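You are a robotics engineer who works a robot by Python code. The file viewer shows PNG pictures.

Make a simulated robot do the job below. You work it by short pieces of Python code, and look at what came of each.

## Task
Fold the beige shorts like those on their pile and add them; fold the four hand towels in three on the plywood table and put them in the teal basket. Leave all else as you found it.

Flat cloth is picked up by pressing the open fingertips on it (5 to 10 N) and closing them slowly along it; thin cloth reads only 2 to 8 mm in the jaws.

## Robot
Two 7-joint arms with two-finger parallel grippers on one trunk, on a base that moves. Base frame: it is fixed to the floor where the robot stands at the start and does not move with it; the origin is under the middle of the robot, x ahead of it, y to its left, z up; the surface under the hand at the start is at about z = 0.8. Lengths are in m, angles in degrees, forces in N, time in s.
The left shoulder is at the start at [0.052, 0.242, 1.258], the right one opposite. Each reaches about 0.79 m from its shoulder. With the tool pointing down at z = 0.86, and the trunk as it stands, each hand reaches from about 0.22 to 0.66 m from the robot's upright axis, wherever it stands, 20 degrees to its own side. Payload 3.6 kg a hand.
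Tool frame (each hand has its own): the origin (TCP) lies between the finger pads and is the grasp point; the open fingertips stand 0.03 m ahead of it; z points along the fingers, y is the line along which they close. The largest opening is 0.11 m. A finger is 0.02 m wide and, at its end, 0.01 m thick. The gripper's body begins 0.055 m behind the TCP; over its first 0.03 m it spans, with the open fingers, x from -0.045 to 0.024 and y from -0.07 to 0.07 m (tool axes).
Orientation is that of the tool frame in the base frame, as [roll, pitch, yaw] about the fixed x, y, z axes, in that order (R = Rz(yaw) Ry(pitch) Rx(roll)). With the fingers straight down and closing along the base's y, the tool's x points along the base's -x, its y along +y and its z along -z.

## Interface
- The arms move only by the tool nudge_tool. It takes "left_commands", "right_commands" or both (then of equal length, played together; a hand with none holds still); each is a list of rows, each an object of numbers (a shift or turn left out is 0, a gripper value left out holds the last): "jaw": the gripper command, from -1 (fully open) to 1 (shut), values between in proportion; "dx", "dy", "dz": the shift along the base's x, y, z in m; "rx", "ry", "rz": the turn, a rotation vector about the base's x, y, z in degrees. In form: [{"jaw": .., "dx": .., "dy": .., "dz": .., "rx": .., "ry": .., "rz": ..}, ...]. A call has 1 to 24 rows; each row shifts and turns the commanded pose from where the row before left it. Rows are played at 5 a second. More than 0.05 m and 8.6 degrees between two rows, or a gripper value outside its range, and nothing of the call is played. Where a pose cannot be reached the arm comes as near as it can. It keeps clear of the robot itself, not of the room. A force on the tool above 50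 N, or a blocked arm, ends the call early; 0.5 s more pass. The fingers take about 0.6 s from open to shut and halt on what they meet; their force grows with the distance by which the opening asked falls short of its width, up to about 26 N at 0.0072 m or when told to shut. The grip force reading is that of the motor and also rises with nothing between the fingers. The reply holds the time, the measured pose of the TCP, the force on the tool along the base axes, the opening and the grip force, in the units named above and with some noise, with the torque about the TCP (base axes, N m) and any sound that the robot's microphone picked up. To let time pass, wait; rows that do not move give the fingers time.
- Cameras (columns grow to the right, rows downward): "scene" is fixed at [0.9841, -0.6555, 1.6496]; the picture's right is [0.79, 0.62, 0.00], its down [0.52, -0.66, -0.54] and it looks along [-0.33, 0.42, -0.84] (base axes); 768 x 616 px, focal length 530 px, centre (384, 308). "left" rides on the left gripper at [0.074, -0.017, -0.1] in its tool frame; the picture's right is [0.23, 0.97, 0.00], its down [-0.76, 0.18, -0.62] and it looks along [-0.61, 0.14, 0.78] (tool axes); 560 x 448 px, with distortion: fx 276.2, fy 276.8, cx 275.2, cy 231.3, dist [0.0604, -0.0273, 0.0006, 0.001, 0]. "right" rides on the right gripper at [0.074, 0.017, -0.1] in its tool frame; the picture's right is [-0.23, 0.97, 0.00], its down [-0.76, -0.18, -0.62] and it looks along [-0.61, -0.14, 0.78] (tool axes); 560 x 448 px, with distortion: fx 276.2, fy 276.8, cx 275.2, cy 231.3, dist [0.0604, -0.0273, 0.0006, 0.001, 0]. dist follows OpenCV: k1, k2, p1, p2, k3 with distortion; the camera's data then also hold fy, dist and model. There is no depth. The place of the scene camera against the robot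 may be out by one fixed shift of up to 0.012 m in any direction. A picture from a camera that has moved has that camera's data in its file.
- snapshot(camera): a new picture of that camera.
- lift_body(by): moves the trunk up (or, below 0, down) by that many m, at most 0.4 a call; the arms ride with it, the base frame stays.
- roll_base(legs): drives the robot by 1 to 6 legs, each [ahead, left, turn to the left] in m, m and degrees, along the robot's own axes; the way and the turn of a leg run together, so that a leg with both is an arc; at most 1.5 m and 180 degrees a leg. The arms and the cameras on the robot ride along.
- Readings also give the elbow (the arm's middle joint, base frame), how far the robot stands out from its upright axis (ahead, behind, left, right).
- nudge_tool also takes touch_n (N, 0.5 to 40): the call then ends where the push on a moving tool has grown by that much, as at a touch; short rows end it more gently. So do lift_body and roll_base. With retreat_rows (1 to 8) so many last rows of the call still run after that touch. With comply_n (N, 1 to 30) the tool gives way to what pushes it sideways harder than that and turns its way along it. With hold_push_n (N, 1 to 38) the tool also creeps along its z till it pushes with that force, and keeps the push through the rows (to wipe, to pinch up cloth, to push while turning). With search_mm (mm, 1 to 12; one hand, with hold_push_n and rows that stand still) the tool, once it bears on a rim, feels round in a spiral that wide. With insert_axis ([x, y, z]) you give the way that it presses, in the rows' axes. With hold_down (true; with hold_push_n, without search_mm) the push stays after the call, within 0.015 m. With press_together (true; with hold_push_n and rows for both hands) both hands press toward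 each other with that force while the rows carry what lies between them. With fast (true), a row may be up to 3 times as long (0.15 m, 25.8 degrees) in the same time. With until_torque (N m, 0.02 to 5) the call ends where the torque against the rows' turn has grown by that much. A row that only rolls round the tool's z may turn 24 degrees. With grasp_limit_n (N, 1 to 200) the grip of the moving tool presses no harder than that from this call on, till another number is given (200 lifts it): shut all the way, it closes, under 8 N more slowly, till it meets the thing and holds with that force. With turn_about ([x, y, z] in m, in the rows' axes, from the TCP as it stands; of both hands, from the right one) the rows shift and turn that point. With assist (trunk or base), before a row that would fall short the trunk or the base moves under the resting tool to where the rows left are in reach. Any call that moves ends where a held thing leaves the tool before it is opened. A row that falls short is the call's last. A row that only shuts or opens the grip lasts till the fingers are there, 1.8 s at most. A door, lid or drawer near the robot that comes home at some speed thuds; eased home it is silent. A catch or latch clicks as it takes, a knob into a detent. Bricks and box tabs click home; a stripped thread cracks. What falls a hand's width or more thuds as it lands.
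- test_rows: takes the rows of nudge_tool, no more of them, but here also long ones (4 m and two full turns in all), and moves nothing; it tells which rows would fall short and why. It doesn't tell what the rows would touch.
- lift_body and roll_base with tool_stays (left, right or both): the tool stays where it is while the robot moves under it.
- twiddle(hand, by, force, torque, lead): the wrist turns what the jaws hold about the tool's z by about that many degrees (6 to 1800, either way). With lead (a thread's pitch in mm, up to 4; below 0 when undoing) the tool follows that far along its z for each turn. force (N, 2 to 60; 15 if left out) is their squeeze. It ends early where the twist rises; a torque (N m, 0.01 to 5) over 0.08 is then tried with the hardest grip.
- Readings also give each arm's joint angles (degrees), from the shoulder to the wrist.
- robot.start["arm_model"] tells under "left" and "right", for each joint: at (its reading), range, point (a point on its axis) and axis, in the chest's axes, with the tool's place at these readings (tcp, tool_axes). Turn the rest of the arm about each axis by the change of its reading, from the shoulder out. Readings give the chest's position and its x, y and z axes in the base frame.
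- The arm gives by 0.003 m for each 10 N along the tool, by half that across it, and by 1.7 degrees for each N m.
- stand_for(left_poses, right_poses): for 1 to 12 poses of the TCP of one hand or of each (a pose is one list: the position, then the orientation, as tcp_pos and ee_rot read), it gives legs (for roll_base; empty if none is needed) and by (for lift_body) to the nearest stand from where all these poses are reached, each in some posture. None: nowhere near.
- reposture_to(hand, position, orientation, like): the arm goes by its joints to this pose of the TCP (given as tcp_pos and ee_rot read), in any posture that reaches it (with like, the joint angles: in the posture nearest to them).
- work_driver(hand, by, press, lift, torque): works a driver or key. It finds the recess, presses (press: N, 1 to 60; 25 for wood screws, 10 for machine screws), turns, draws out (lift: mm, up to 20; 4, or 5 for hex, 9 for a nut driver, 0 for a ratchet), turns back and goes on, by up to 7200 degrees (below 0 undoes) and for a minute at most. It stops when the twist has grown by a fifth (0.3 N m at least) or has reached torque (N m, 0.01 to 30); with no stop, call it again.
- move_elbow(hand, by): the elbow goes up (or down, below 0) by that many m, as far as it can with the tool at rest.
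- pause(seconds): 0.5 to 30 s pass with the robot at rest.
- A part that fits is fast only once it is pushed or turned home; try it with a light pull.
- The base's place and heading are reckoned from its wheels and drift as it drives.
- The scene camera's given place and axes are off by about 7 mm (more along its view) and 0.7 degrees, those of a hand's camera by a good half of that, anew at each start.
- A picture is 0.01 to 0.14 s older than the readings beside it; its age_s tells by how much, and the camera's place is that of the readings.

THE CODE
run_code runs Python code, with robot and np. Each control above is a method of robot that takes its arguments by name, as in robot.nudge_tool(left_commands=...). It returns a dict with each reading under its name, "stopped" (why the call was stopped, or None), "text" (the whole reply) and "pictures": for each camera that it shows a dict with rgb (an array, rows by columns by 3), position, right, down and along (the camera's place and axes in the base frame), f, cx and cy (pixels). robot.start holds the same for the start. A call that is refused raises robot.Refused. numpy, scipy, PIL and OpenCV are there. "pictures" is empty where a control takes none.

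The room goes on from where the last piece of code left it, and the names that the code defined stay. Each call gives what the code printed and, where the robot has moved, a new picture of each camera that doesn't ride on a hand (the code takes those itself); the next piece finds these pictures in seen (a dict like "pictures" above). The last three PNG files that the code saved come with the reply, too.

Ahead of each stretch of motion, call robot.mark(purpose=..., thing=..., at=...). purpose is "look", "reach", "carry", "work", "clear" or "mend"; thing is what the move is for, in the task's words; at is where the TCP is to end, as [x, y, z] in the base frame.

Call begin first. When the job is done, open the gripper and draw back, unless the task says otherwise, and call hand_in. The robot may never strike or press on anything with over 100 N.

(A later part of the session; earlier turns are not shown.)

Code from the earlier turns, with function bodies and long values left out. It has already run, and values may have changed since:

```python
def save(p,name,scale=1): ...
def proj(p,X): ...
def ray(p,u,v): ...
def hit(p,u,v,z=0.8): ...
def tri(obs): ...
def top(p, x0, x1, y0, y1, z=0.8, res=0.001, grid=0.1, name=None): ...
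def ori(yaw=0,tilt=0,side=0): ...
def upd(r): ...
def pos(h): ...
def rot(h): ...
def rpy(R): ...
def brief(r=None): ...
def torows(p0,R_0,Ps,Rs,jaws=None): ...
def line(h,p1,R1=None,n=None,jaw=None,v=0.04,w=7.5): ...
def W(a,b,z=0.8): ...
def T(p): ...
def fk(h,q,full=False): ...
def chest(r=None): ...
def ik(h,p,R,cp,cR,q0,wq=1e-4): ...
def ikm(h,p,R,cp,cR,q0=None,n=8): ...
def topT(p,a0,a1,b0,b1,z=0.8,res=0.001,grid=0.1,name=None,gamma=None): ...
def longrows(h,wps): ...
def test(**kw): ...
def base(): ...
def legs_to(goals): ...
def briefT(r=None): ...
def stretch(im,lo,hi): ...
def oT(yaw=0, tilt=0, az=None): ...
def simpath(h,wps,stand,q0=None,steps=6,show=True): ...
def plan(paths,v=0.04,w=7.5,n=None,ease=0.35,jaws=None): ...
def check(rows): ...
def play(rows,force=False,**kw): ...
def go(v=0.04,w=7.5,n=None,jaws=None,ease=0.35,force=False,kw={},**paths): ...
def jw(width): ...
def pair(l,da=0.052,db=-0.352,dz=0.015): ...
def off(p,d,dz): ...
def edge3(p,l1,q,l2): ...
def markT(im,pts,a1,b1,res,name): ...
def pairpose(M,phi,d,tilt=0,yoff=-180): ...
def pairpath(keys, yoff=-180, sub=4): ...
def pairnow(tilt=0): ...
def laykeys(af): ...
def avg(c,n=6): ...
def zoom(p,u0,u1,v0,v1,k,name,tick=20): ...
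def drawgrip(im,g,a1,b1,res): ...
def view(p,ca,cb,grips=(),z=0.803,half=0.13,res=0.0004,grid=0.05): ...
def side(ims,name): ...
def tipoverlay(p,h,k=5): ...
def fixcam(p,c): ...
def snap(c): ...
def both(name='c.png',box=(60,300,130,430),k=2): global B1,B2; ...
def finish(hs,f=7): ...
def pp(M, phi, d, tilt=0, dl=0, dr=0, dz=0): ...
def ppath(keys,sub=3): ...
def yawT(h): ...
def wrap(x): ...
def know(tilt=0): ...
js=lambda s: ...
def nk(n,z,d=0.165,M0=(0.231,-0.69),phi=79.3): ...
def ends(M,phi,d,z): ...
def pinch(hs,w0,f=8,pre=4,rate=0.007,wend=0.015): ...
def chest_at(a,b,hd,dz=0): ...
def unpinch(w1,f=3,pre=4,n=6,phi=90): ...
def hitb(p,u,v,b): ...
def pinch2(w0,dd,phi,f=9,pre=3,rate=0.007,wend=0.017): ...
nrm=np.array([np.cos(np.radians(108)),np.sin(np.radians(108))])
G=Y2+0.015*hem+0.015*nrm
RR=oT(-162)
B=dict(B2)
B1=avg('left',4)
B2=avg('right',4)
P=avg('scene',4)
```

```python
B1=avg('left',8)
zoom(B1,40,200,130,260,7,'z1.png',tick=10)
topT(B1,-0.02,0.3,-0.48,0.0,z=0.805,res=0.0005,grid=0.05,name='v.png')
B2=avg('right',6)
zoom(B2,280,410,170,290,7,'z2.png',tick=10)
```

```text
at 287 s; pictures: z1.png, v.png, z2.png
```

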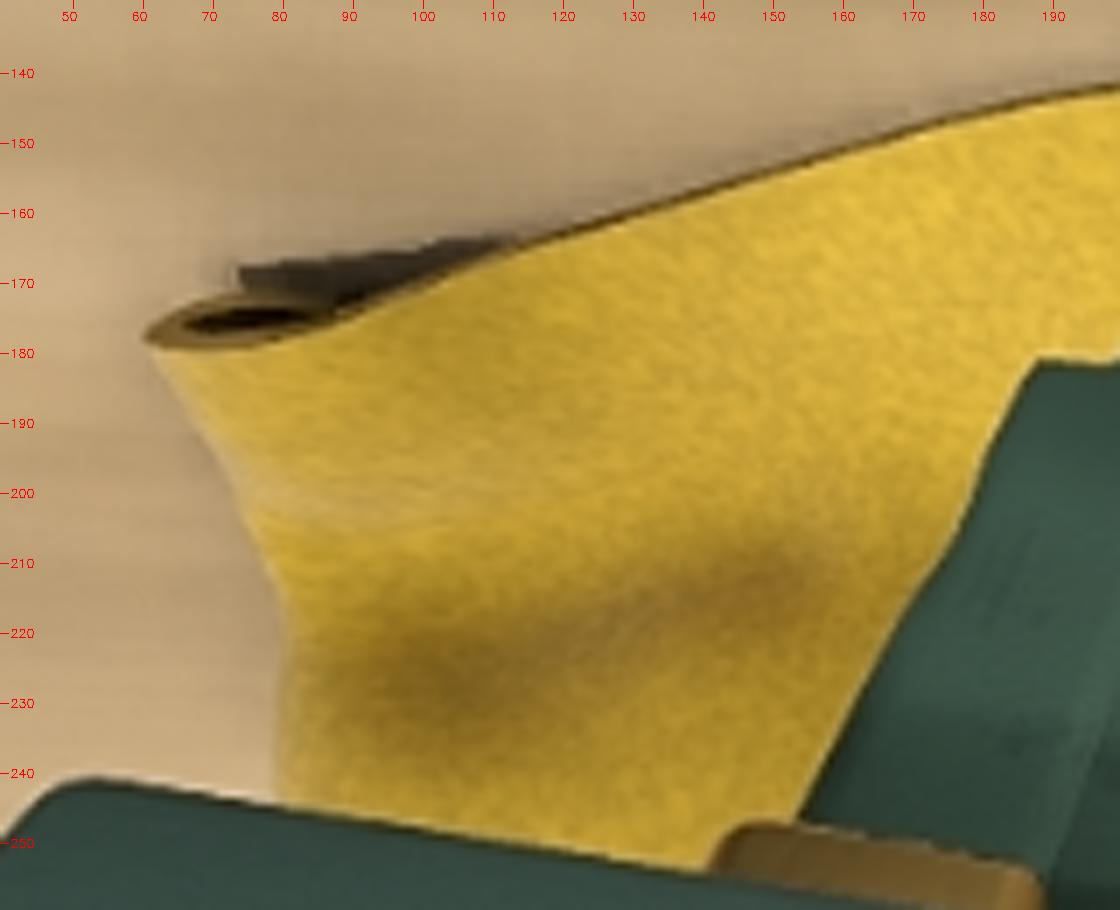

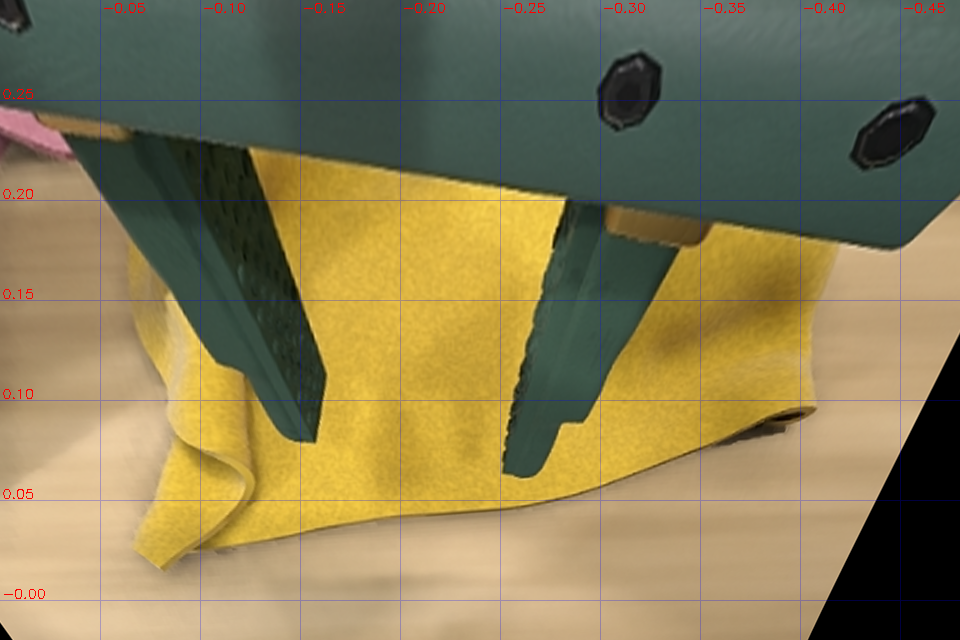

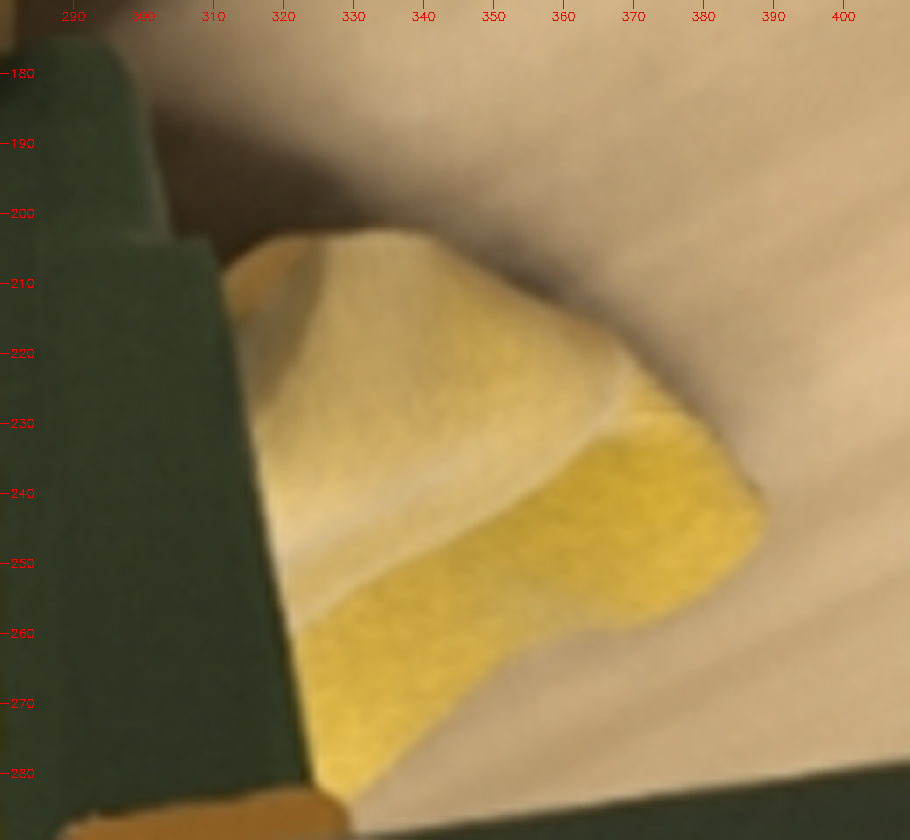

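```python
robot.mark(purpose='work',thing='yellow hand towel',at=[float(x) for x in W(0.22,-0.56,1.13)])
r=go(v=0.03,right=[(W(0.25,-0.47,1.03),oT(-205)),(W(0.22,-0.56,1.13),oT(-200))],left=[(W(0.05,-0.27,0.945),oT(-15)),(W(0.07,-0.33,0.95),oT(-25))]); briefT()
B1=avg('left',4);B2=avg('right',4); P=avg('scene',4)
side([B1['rgb'],B2['rgb']],'c.png')
zoom(P,240,520,220,480,4,'z.png')
```

```text
t 289.0 stopped None baseT [-0.245 -0.434] 28.0 chestz 1.1774
  left [ 0.0703 -0.3301  0.9497] [-179.9, 0.0, 165.9] F [0.0, -0.4, -0.7] w 0.0505 g 0.2 elb [-0.01 -0.05  1.12] q [  88.    3.  -87.  110.  120. -118.   94.]
  right [ 0.22   -0.5602  1.1306] [-179.6, 0.1, -9.0] F [-0.4, -0.2, -0.3] w 0.0038 g 25.5 elb [ 0.16 -0.83  1.22] q [ 124.   76.  -86.  127. -120.  138.   51.]
at 291 s; pictures: scene, c.png, z.png
```

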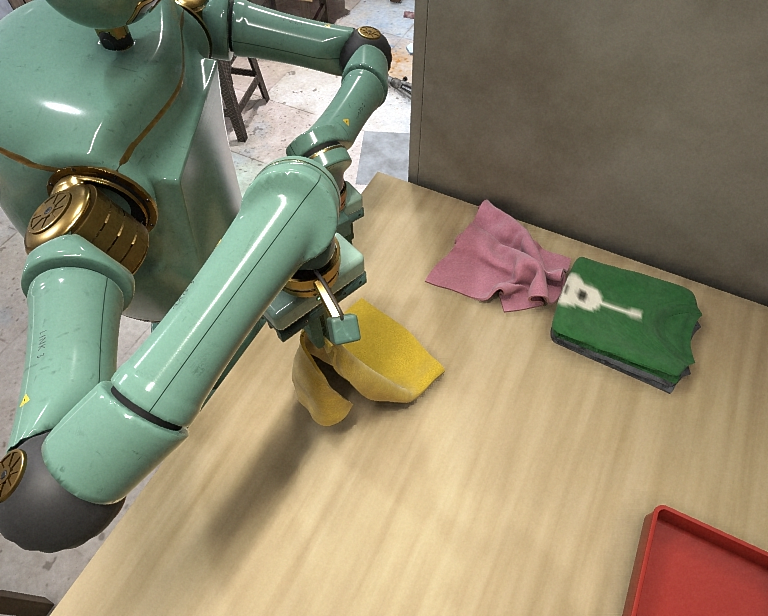

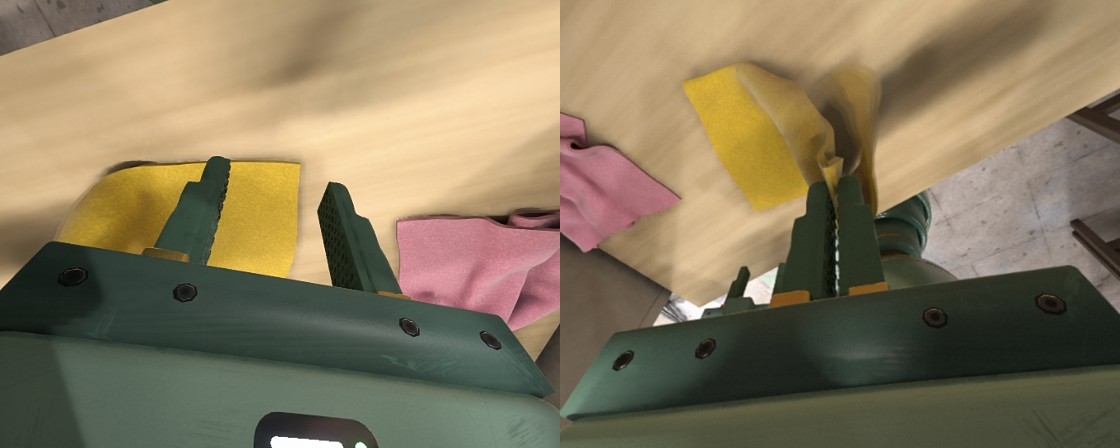

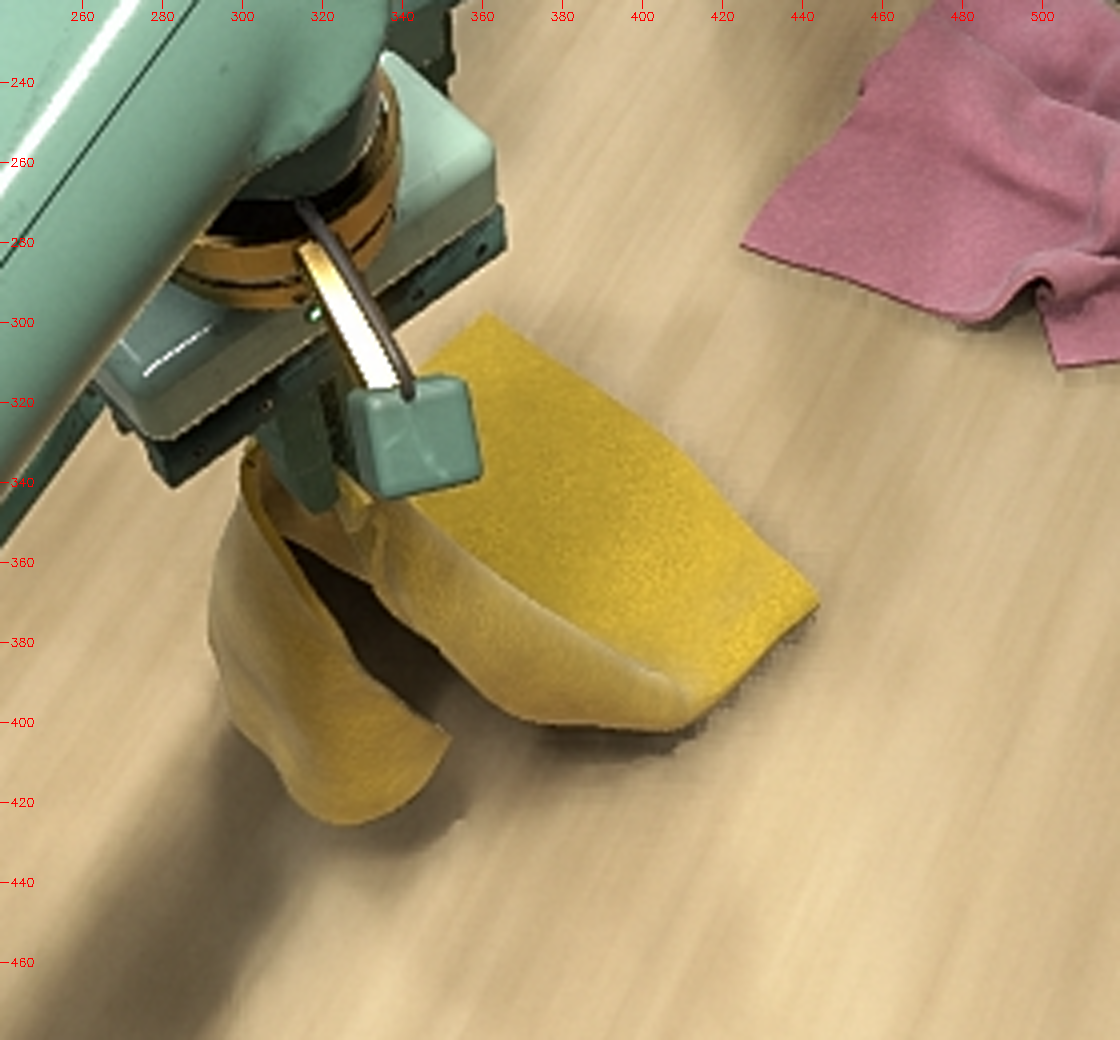

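```python
B1=avg('left',4);B2=avg('right',4); P=avg('scene',4)
side([topT(B1,0.0,0.4,-0.55,-0.15,z=0.803,res=0.0007,grid=0.05),topT(B2,0.0,0.4,-0.55,-0.15,z=0.803,res=0.0007,grid=0.05),topT(P,0.0,0.4,-0.55,-0.15,z=0.803,res=0.0007,grid=0.05)],'v.png')
print(T(hit(B1,300,163,0.803)),T(hit(B2,124,82,0.803)),T(hit(B2,193,210,0.803)),T(hit(P,444,370,0.803)),T(hit(P,361,298,0.803)))
```

```text
[ 0.1141598  -0.31537996  0.803     ] [ 0.32932905 -0.38287744  0.803     ] [ 0.12483168 -0.31405264  0.803     ] [ 0.34339314 -0.39783155  0.803     ] [ 0.14063295 -0.33023693  0.803     ]
at 291 s; pictures: v.png
```

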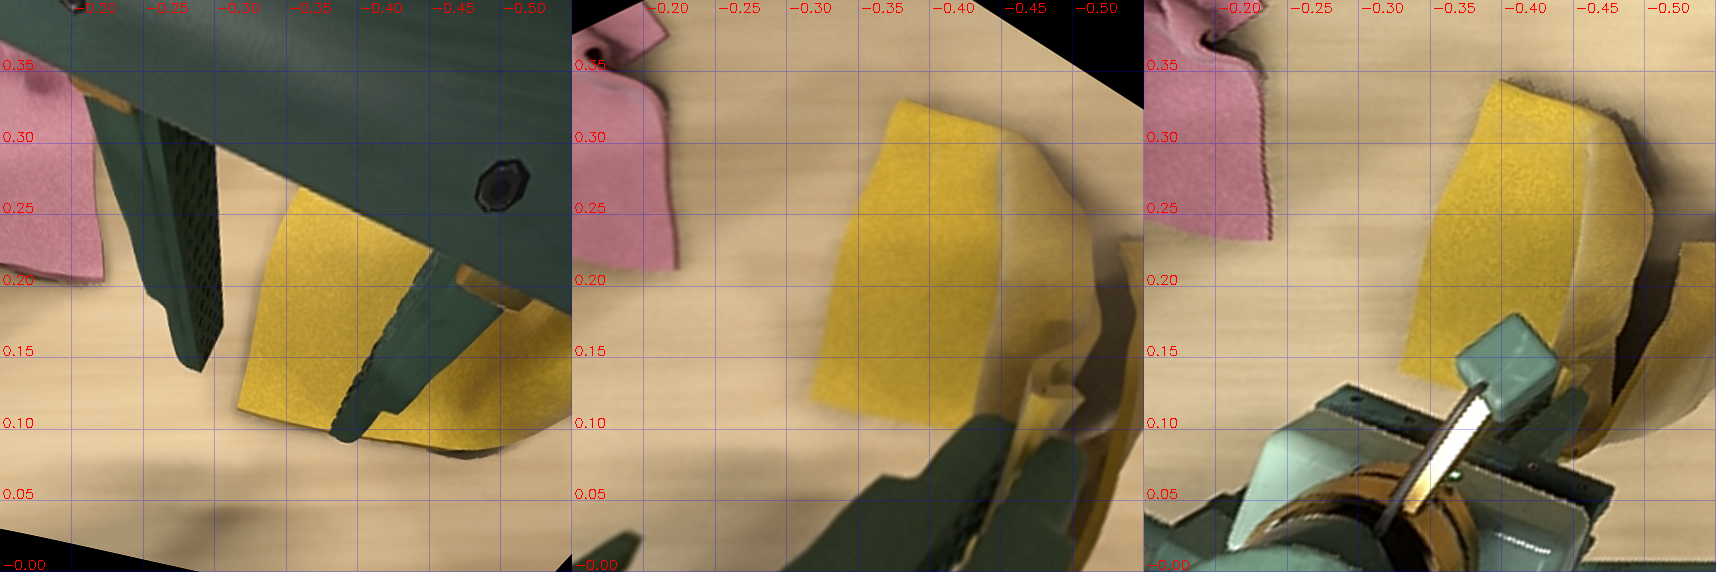

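```python
P=avg('scene',12); B2=avg('right',10)
zoom(P,340,460,320,435,9,'z.png',tick=10)
B=dict(B2); B['rgb']=(255*np.clip(B2['rgb']/220.,0,1)**0.9).astype(np.uint8)
zoom(B,110,330,45,220,5,'z2.png',tick=10)
```

```text
at 291 s; pictures: z.png, z2.png
```

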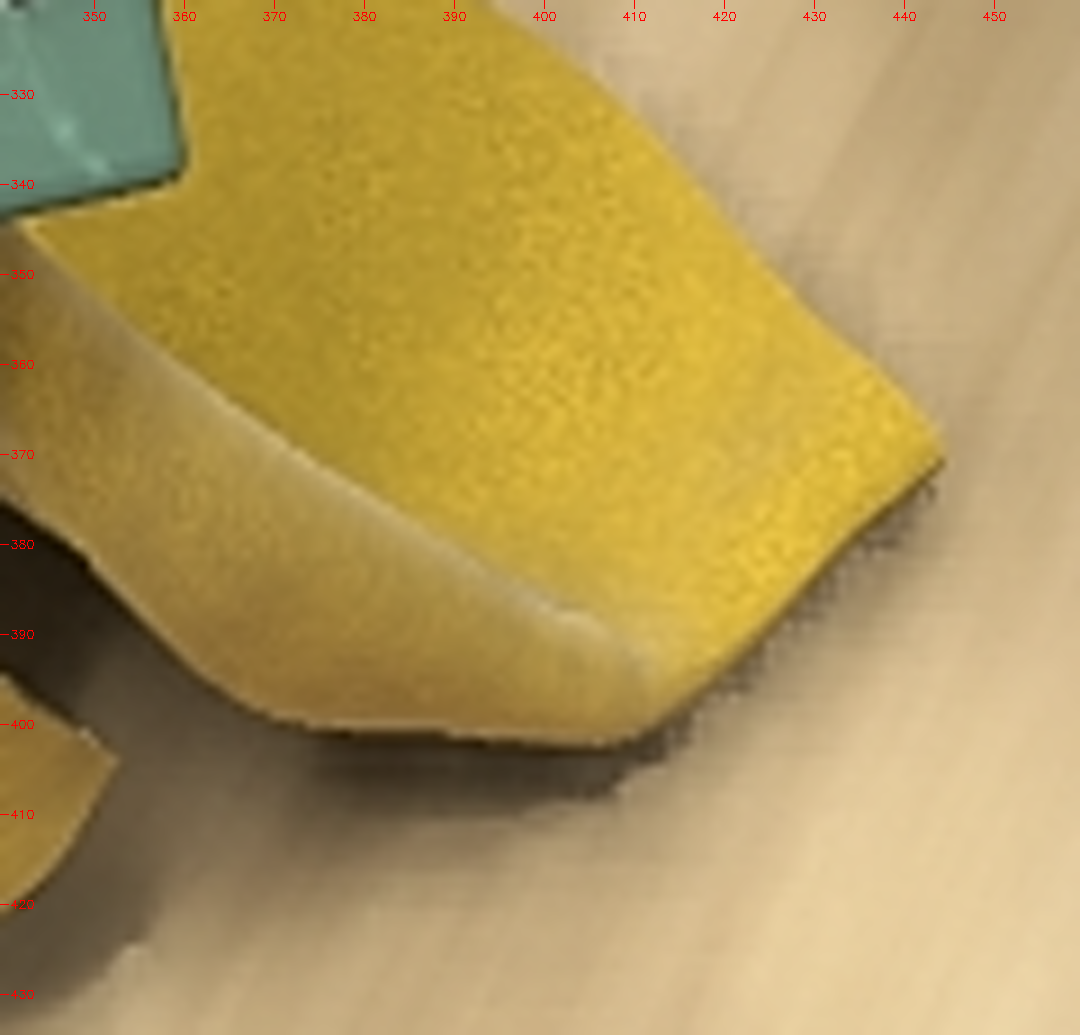

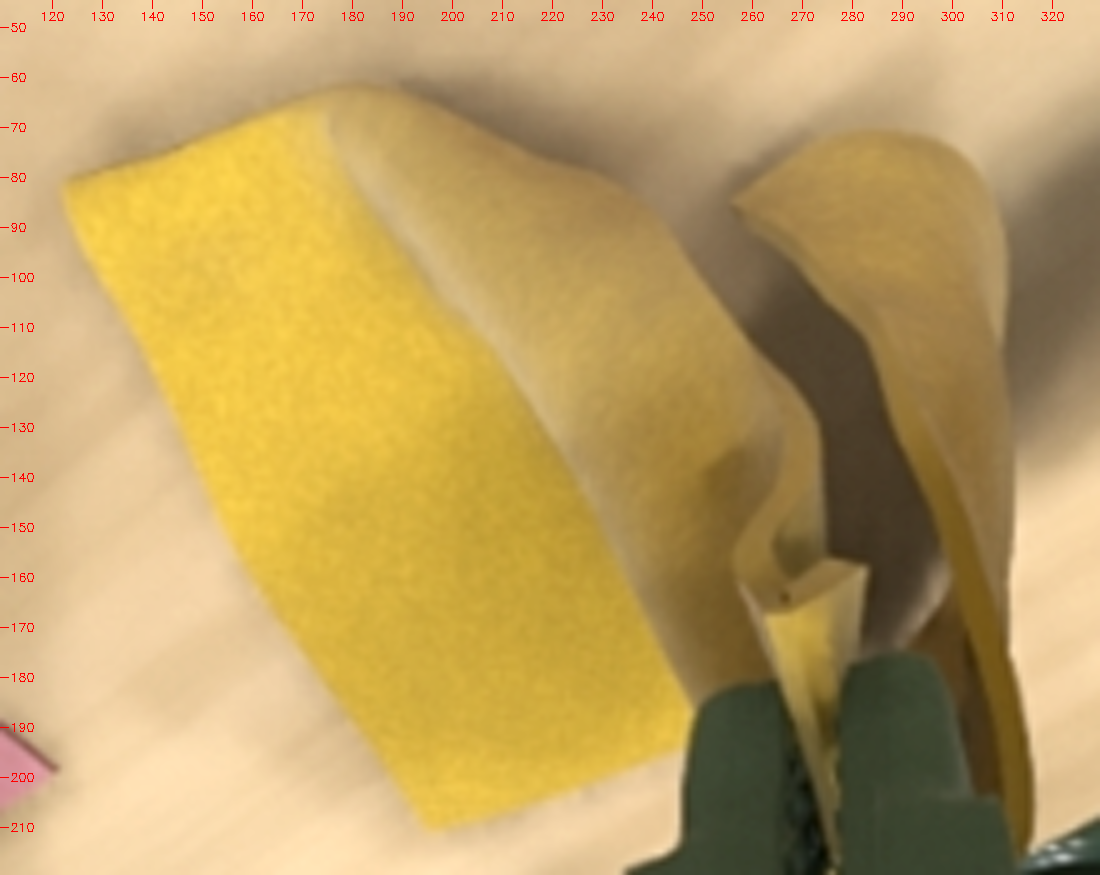

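```python
def cornerG(C,hemdir,nsign,w=0.028,cover=0.004,along=0.016):
    h=np.array([np.cos(np.radians(hemdir)),np.sin(np.radians(hemdir))]); n=np.array([-h[1],h[0]])*nsign
    return np.array(C)+along*h+(w/2+cover)*n
GL=cornerG((0.114,-0.315),-12.5,-1); print(GL)
robot.mark(purpose='carry',thing='yellow hand towel',at=[float(x) for x in W(0.22,-0.67,0.875)])
RL=oT(-12.5)
r=go(v=0.035,jaws={'left':lambda x: jw(0.05-0.022*min(1,1.5*x))},right=[(W(0.22,-0.635,1.0),oT(-205)),(W(0.22,-0.67,0.875),oT(-210))],left=[(W(0.105,-0.334,0.91),oT(-17)),(W(*GL,0.862),RL)]); briefT()
B1=avg('left',4);B2=avg('right',4); P=avg('scene',4)
side([B1['rgb'],B2['rgb']],'c.png')
side([view(B1,0.16,-0.35,[(*GL,-12.5,0.028)],z=0.803,half=0.1,res=0.0003),topT(P,0.0,0.45,-0.75,-0.25,z=0.803,res=0.00067,grid=0.05)],'v.png')
```

```text
[ 0.12572482 -0.33603636]
t 293.1 stopped None baseT [-0.245 -0.434] 28.0 chestz 1.1775
  left [ 0.1252 -0.3367  0.8624] [179.6, 0.1, 178.8] F [0.3, -0.2, -0.5] w 0.0285 g 0.1 elb [-0.02 -0.09  1.05] q [  76.   -2.  -89.   92.  104. -113.   90.]
  right [ 0.2201 -0.6702  0.8743] [179.9, 0.3, -18.2] F [-0.5, -0.6, 0.2] w 0.0038 g 26.3 elb [ 0.07 -0.9   1.16] q [ 100.   98. -115.  129. -130.   86.   66.]
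at 293 s; pictures: scene, c.png, v.png
```

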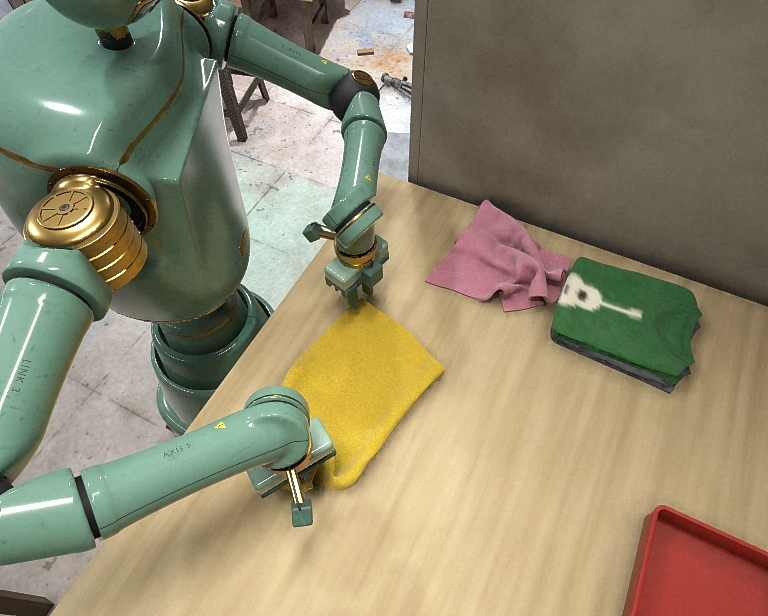

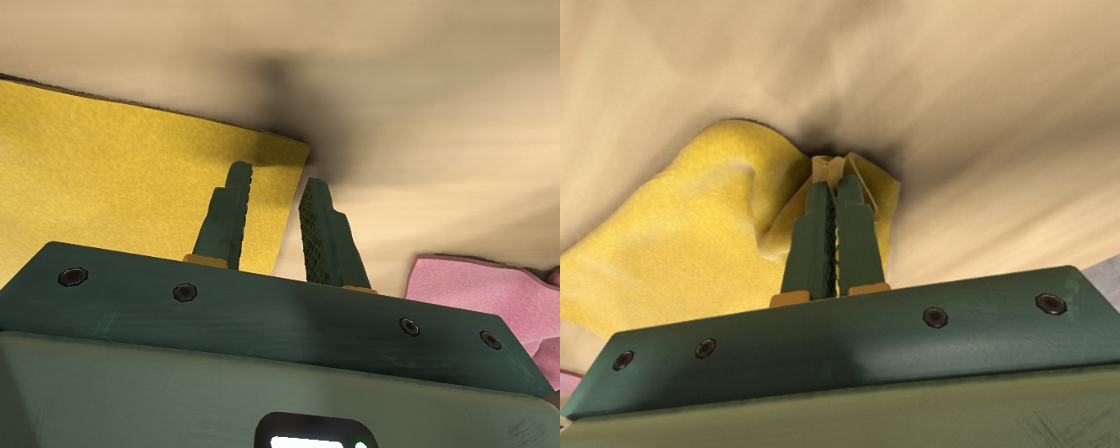

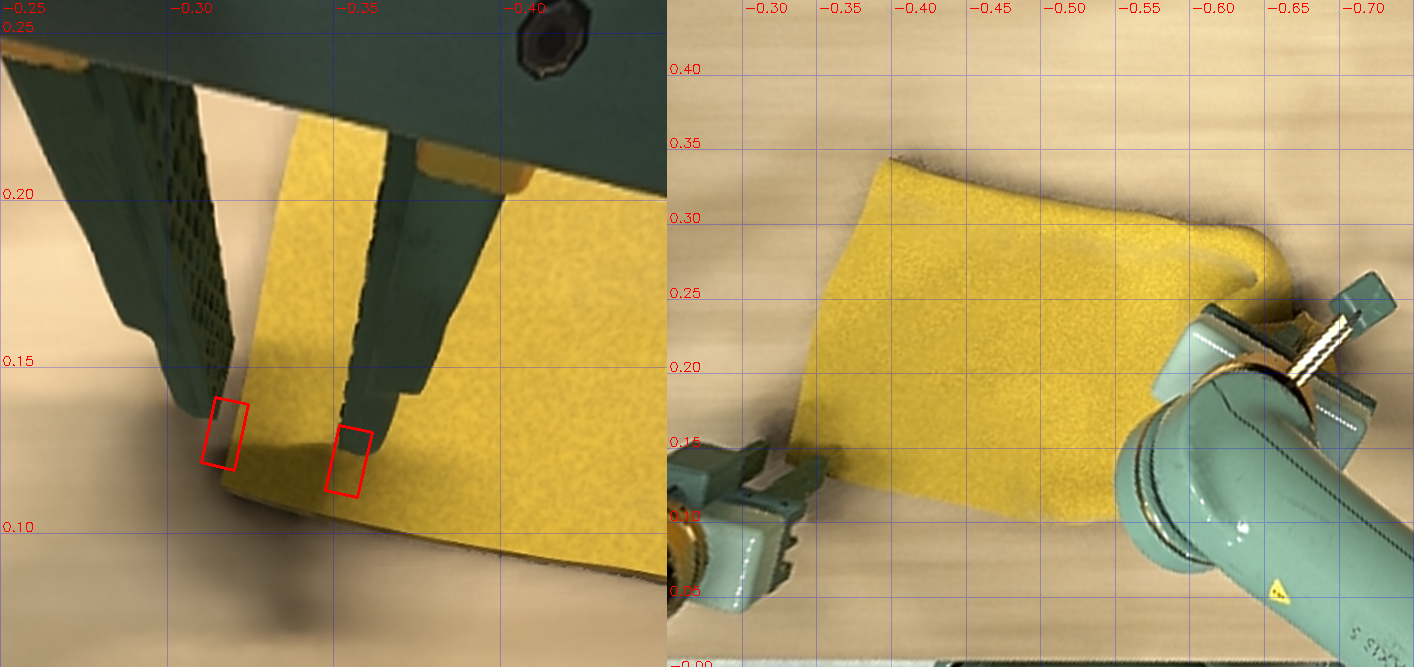

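```python
robot.mark(purpose='reach',thing='yellow hand towel',at=[float(x) for x in W(*GL,0.834)])
GL=cornerG((0.1135,-0.3165),-12,-1); RL=oT(-12)
r=upd(robot.nudge_tool(right_commands=[{'jaw':jw(0.028)},{'jaw':jw(0.028)}]))
r=go(v=0.035,right=[(W(0.235,-0.655,0.915),oT(-208)),(W(0.29,-0.53,0.93),oT(-200)),(W(0.32,-0.42,0.915),oT(-195))],left=[(W(*GL,0.858),RL),(W(*GL,0.848),RL),(W(*GL,0.837),RL)]); briefT()
r=pinch(['left'],0.028,pre=3); briefT()
B1=avg('left',3);B2=avg('right',4)
side([B1['rgb'],B2['rgb']],'c.png')
zoom(B2,140,400,80,290,4,'z2.png')
```

```text
t 296.4 stopped None baseT [-0.245 -0.434] 28.0 chestz 1.1774
  left [ 0.1261 -0.3366  0.8369] [-179.8, 0.0, 179.3] F [0.6, -0.4, -0.6] w 0.0285 g 0.0 elb [-0.03 -0.09  1.04] q [  72.   -2.  -90.   89.   99. -110.   87.]
  right [ 0.3193 -0.4189  0.9141] [179.5, -0.1, -4.1] F [-0.4, -0.5, -0.2] w 0.0277 g 0.0 elb [ 0.24 -0.69  1.17] q [ 100.   47. -104.   99. -119.   92.   68.]
t 303.1 stopped None baseT [-0.245 -0.434] 28.0 chestz 1.1775
  left [ 0.126  -0.3371  0.8328] [-179.4, 0.0, 179.2] F [0.5, -0.5, 8.0] w 0.0074 g 4.1 elb [-0.03 -0.09  1.03] q [  72.   -2.  -90.   89.   99. -110.   86.]
  right [ 0.3197 -0.4192  0.9144] [179.7, -0.2, -4.1] F [0.0, -0.6, 0.0] w 0.0277 g 0.1 elb [ 0.24 -0.69  1.17] q [ 100.   48. -104.   99. -119.   92.   68.]
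at 303 s; pictures: scene, c.png, z2.png
```

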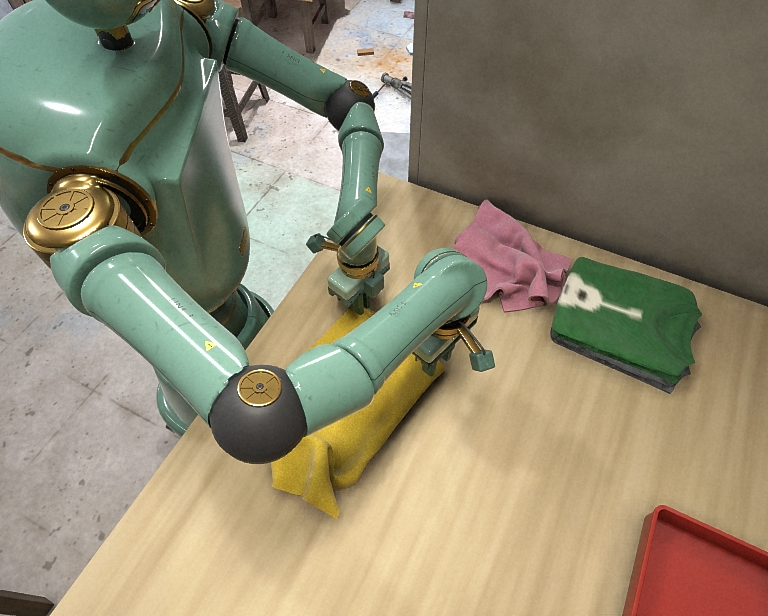

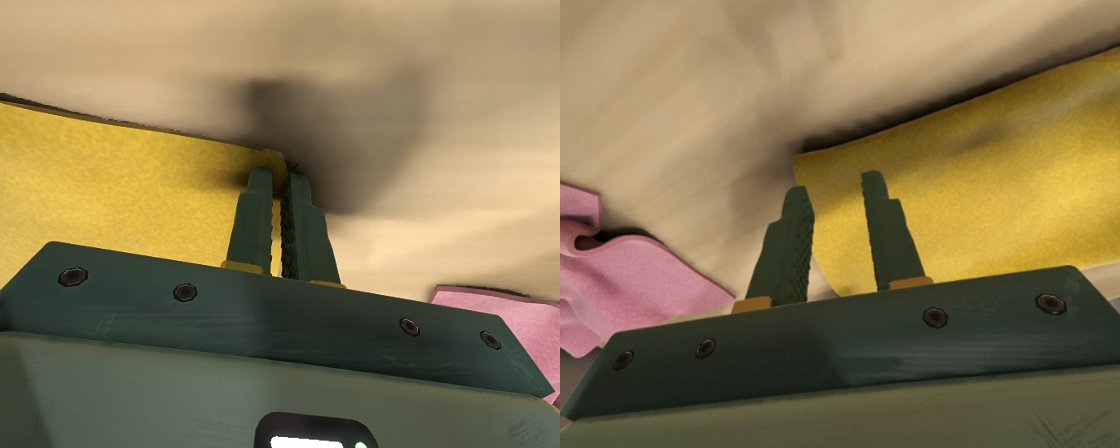

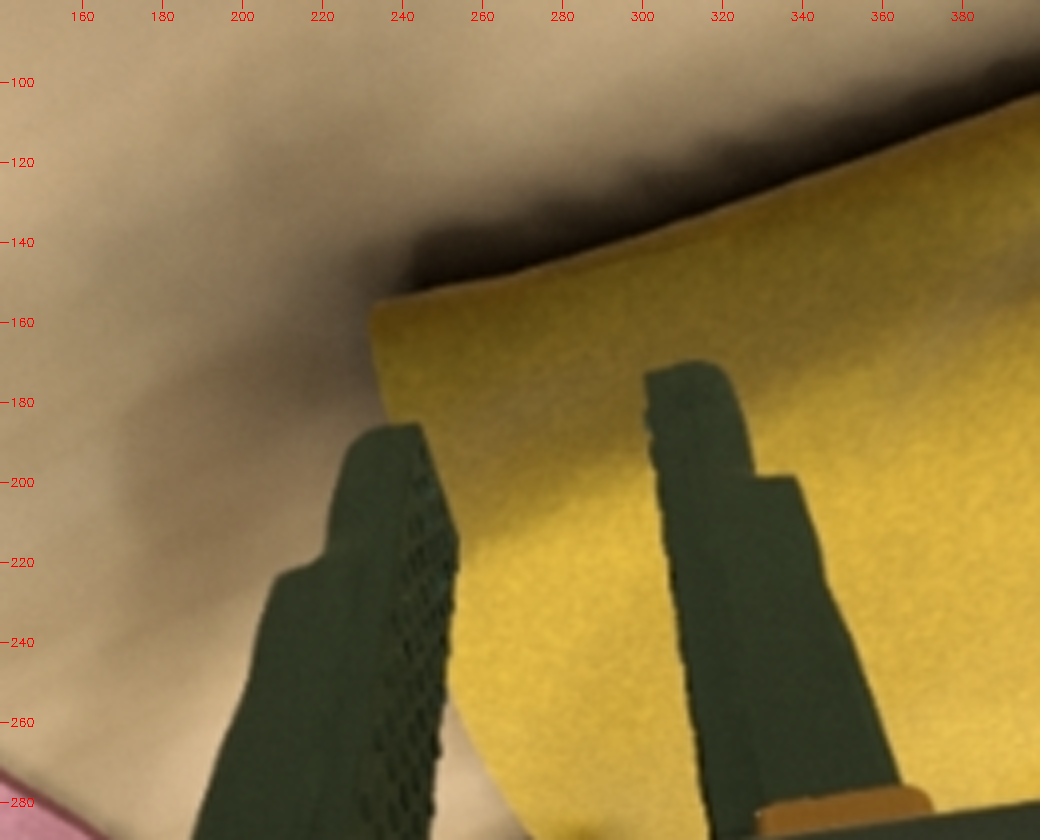

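```python
robot.mark(purpose='work',thing='yellow hand towel',at=[float(x) for x in W(0.04,-0.305,0.87)])
r=go(v=0.018,jaws={'left':1.0},left=[(W(0.115,-0.333,0.852),RL),(W(0.04,-0.305,0.87),oT(-16))],right=[(W(0.315,-0.415,0.912),oT(-195)),(W(0.29,-0.40,0.905),oT(-197))]); briefT()
B1=avg('left',3);B2=avg('right',4)
side([B1['rgb'],B2['rgb']],'c.png')
zoom(B2,140,400,80,290,4,'z2.png')
side([view(B2,0.26,-0.39,z=0.803,half=0.12,res=0.0003)],'v.png')
```

```text
t 305.0 stopped None baseT [-0.245 -0.434] 28.0 chestz 1.1774
  left [ 0.04   -0.3047  0.8675] [179.3, -0.1, 175.5] F [0.8, -0.1, -0.7] w 0.003 g 25.8 elb [-0.04 -0.03  1.06] q [  78.    9.  -95.  115.  105. -113.  100.]
  right [ 0.2902 -0.4003  0.9049] [-179.6, -0.2, -5.8] F [-0.1, -0.6, 0.1] w 0.0277 g 0.0 elb [ 0.24 -0.68  1.16] q [  98.   46. -103.  103. -121.   91.   76.]
at 305 s; pictures: scene, c.png, z2.png, v.png
```

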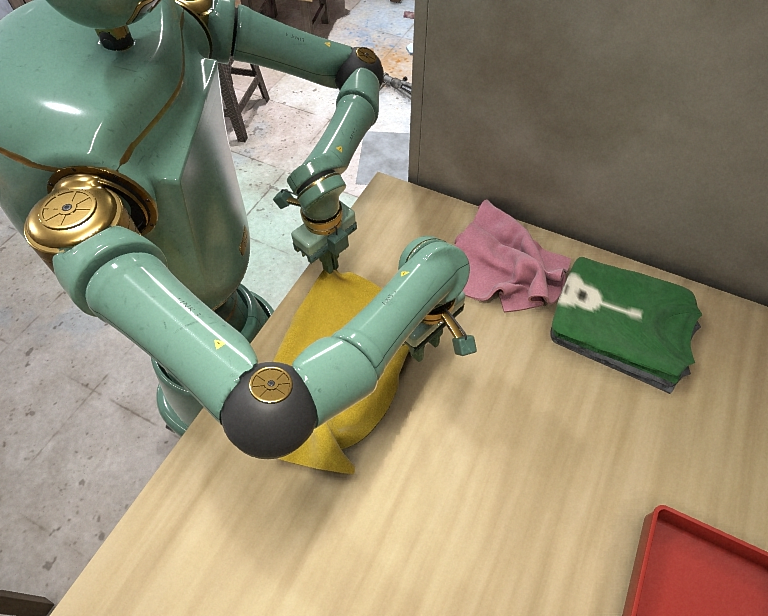

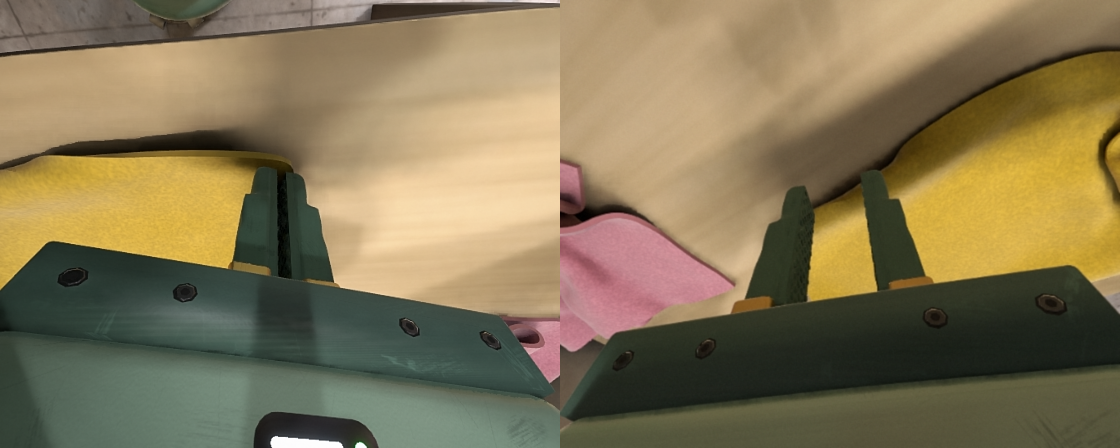

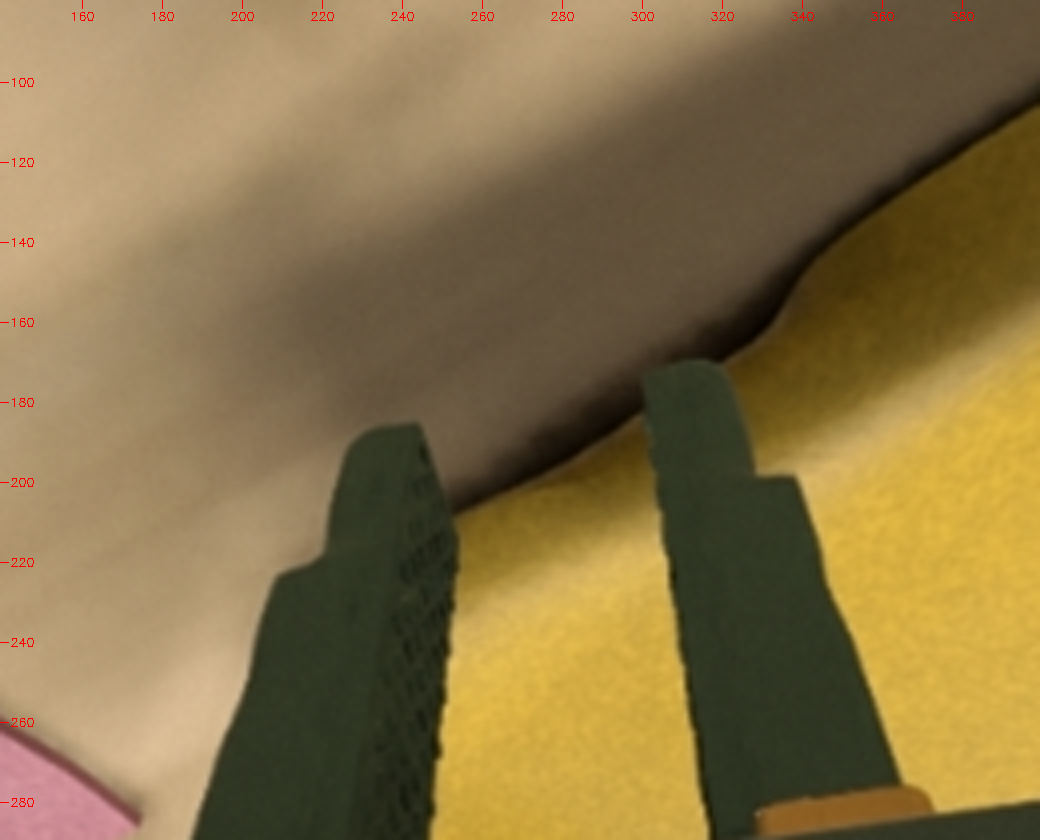

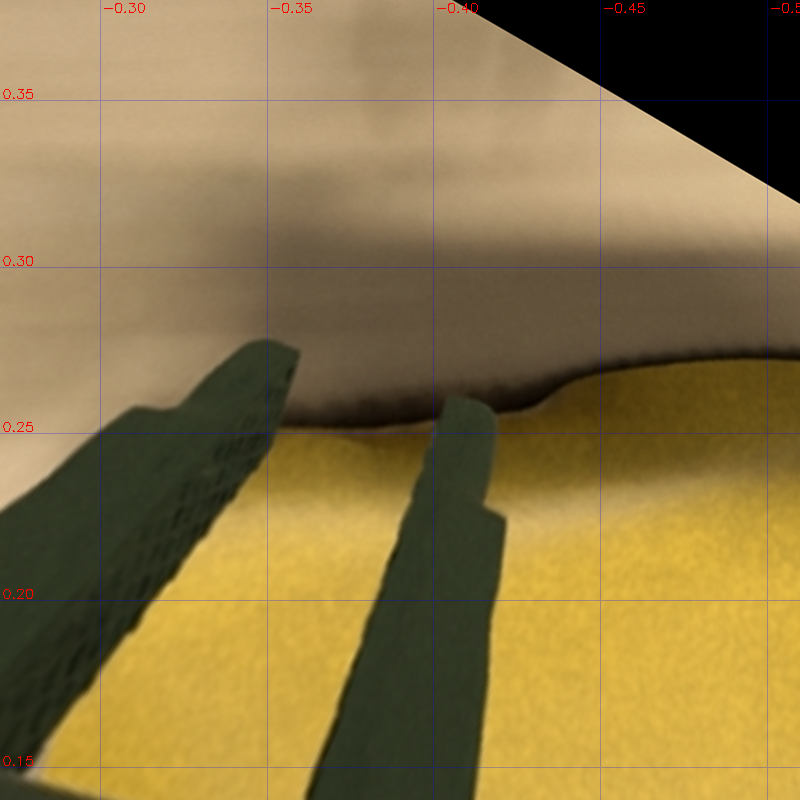

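```python
robot.mark(purpose='mend',thing='yellow hand towel',at=[float(x) for x in W(0.21,-0.31,1.105)])
r=go(v=0.03,left=[(W(0.10,-0.305,1.0),oT(-14)),(W(0.21,-0.31,1.105),oT(-12))],right=[(W(0.36,-0.44,0.92),oT(-205)),(W(0.40,-0.47,0.93),oT(-215))]); briefT()
B1=avg('left',3);B2=avg('right',4); P=avg('scene',4)
side([B1['rgb'],B2['rgb']],'c.png')
zoom(P,260,540,200,480,4,'z.png')
```

```text
t 308.0 stopped None baseT [-0.245 -0.434] 28.0 chestz 1.1766
  left [ 0.2097 -0.3098  1.1045] [-179.9, -0.2, 179.0] F [0.5, -0.2, -0.9] w 0.0029 g 26.0 elb [ 0.01 -0.11  1.23] q [ 109.   -9.  -79.   68.  142. -128.   84.]
  right [ 0.3998 -0.4703  0.9304] [179.8, 0.1, -23.8] F [-0.2, -0.6, 0.0] w 0.0277 g 0.1 elb [ 0.24 -0.7   1.17] q [ 101.   50. -102.   83. -116.   95.   67.]
at 310 s; pictures: scene, c.png, z.png
```

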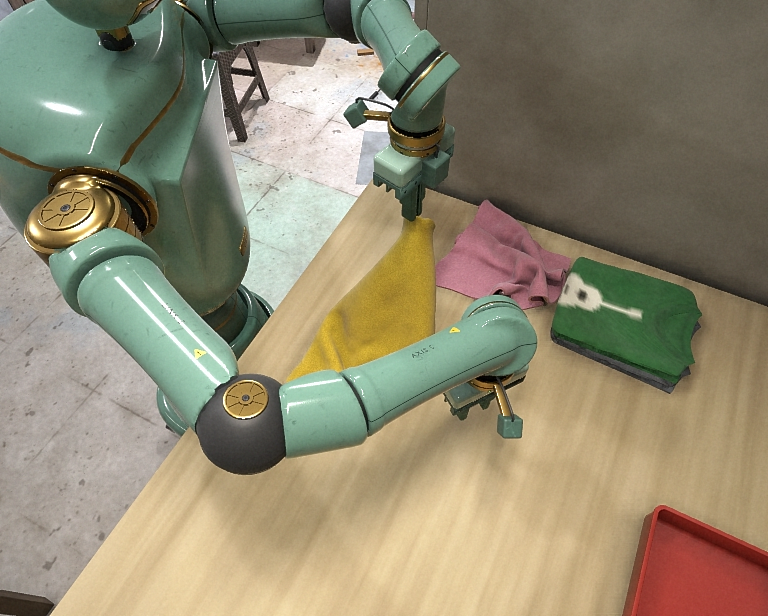

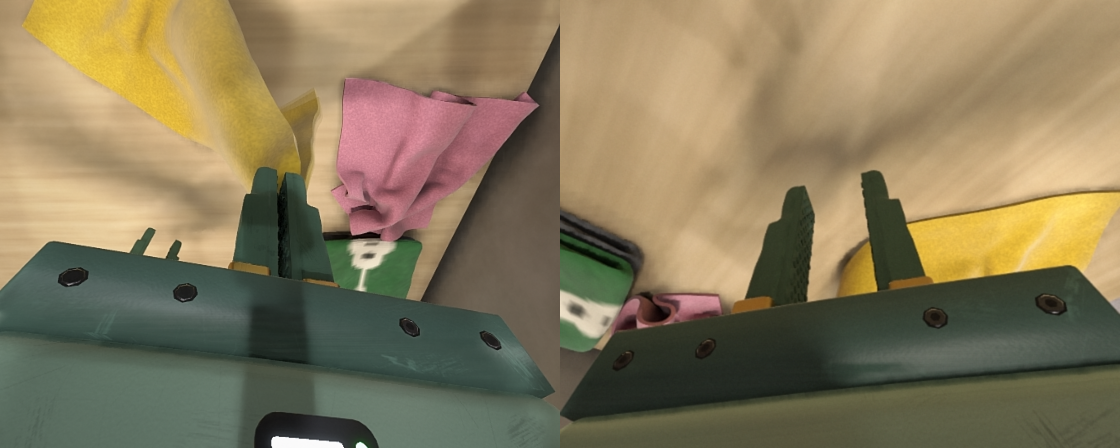

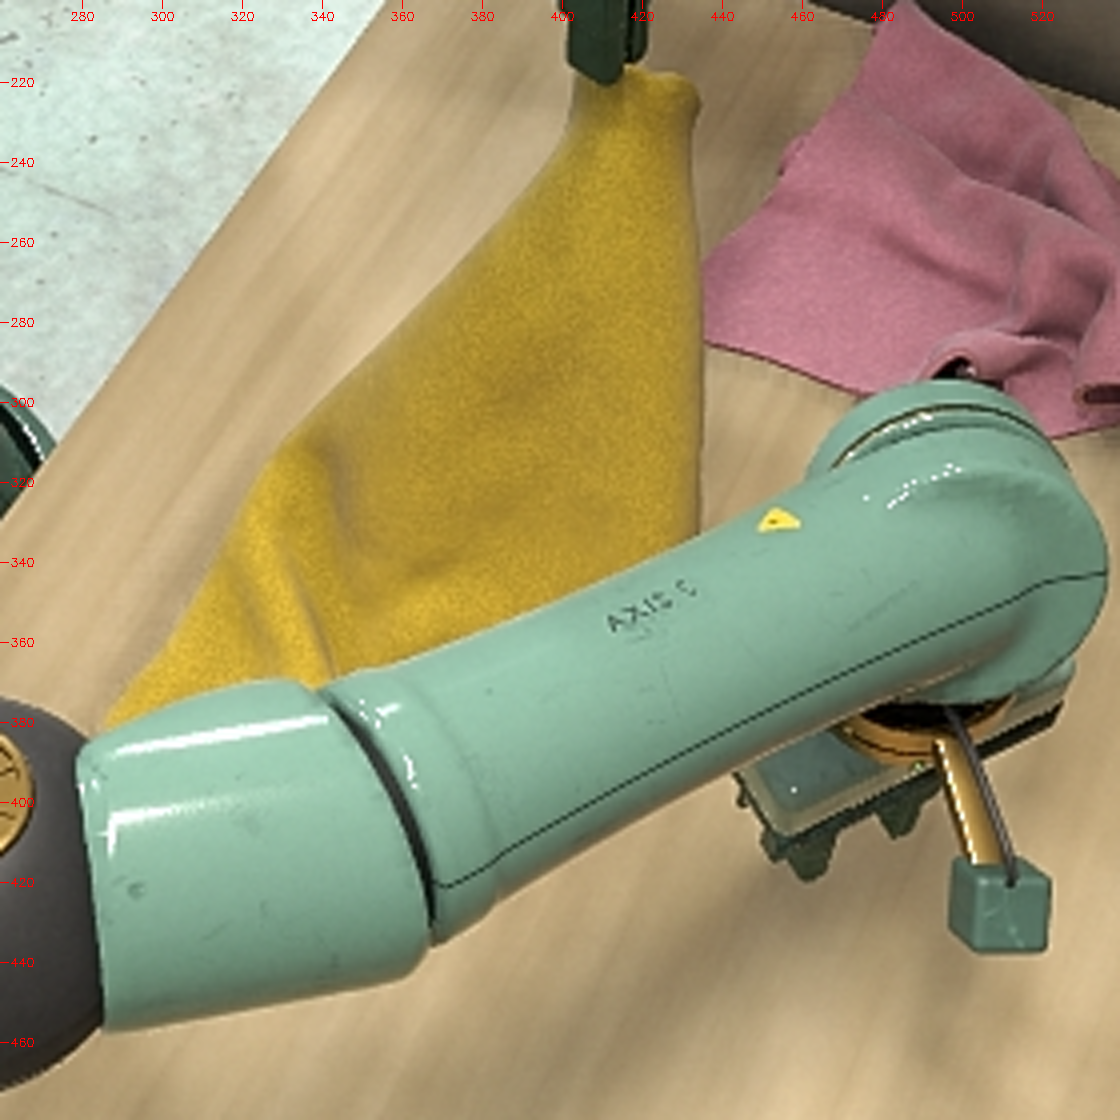

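```python
B1=avg('left',6); P=avg('scene',4); B2=avg('right',4)
B=dict(B1); B['rgb']=(255*np.clip(B1['rgb']/230.,0,1)**1.0).astype(np.uint8)
zoom(B,130,370,0,230,5,'z1.png',tick=10)
print(T(B1['position']))
for z in (0.803,0.83,0.86): print(z,T(hit(B1,315,91,z)).round(3))
side([topT(B1,0.0,0.4,-0.7,-0.2,z=0.803,res=0.0008,grid=0.05),topT(B2,0.0,0.4,-0.7,-0.2,z=0.803,res=0.0008,grid=0.05)],'v.png')
```

```text
[ 0.13577619 -0.31126446  1.20608994]
0.803 [ 0.219 -0.257  0.803]
0.83 [ 0.213 -0.261  0.83 ]
0.86 [ 0.207 -0.265  0.86 ]
at 310 s; pictures: z1.png, v.png
```

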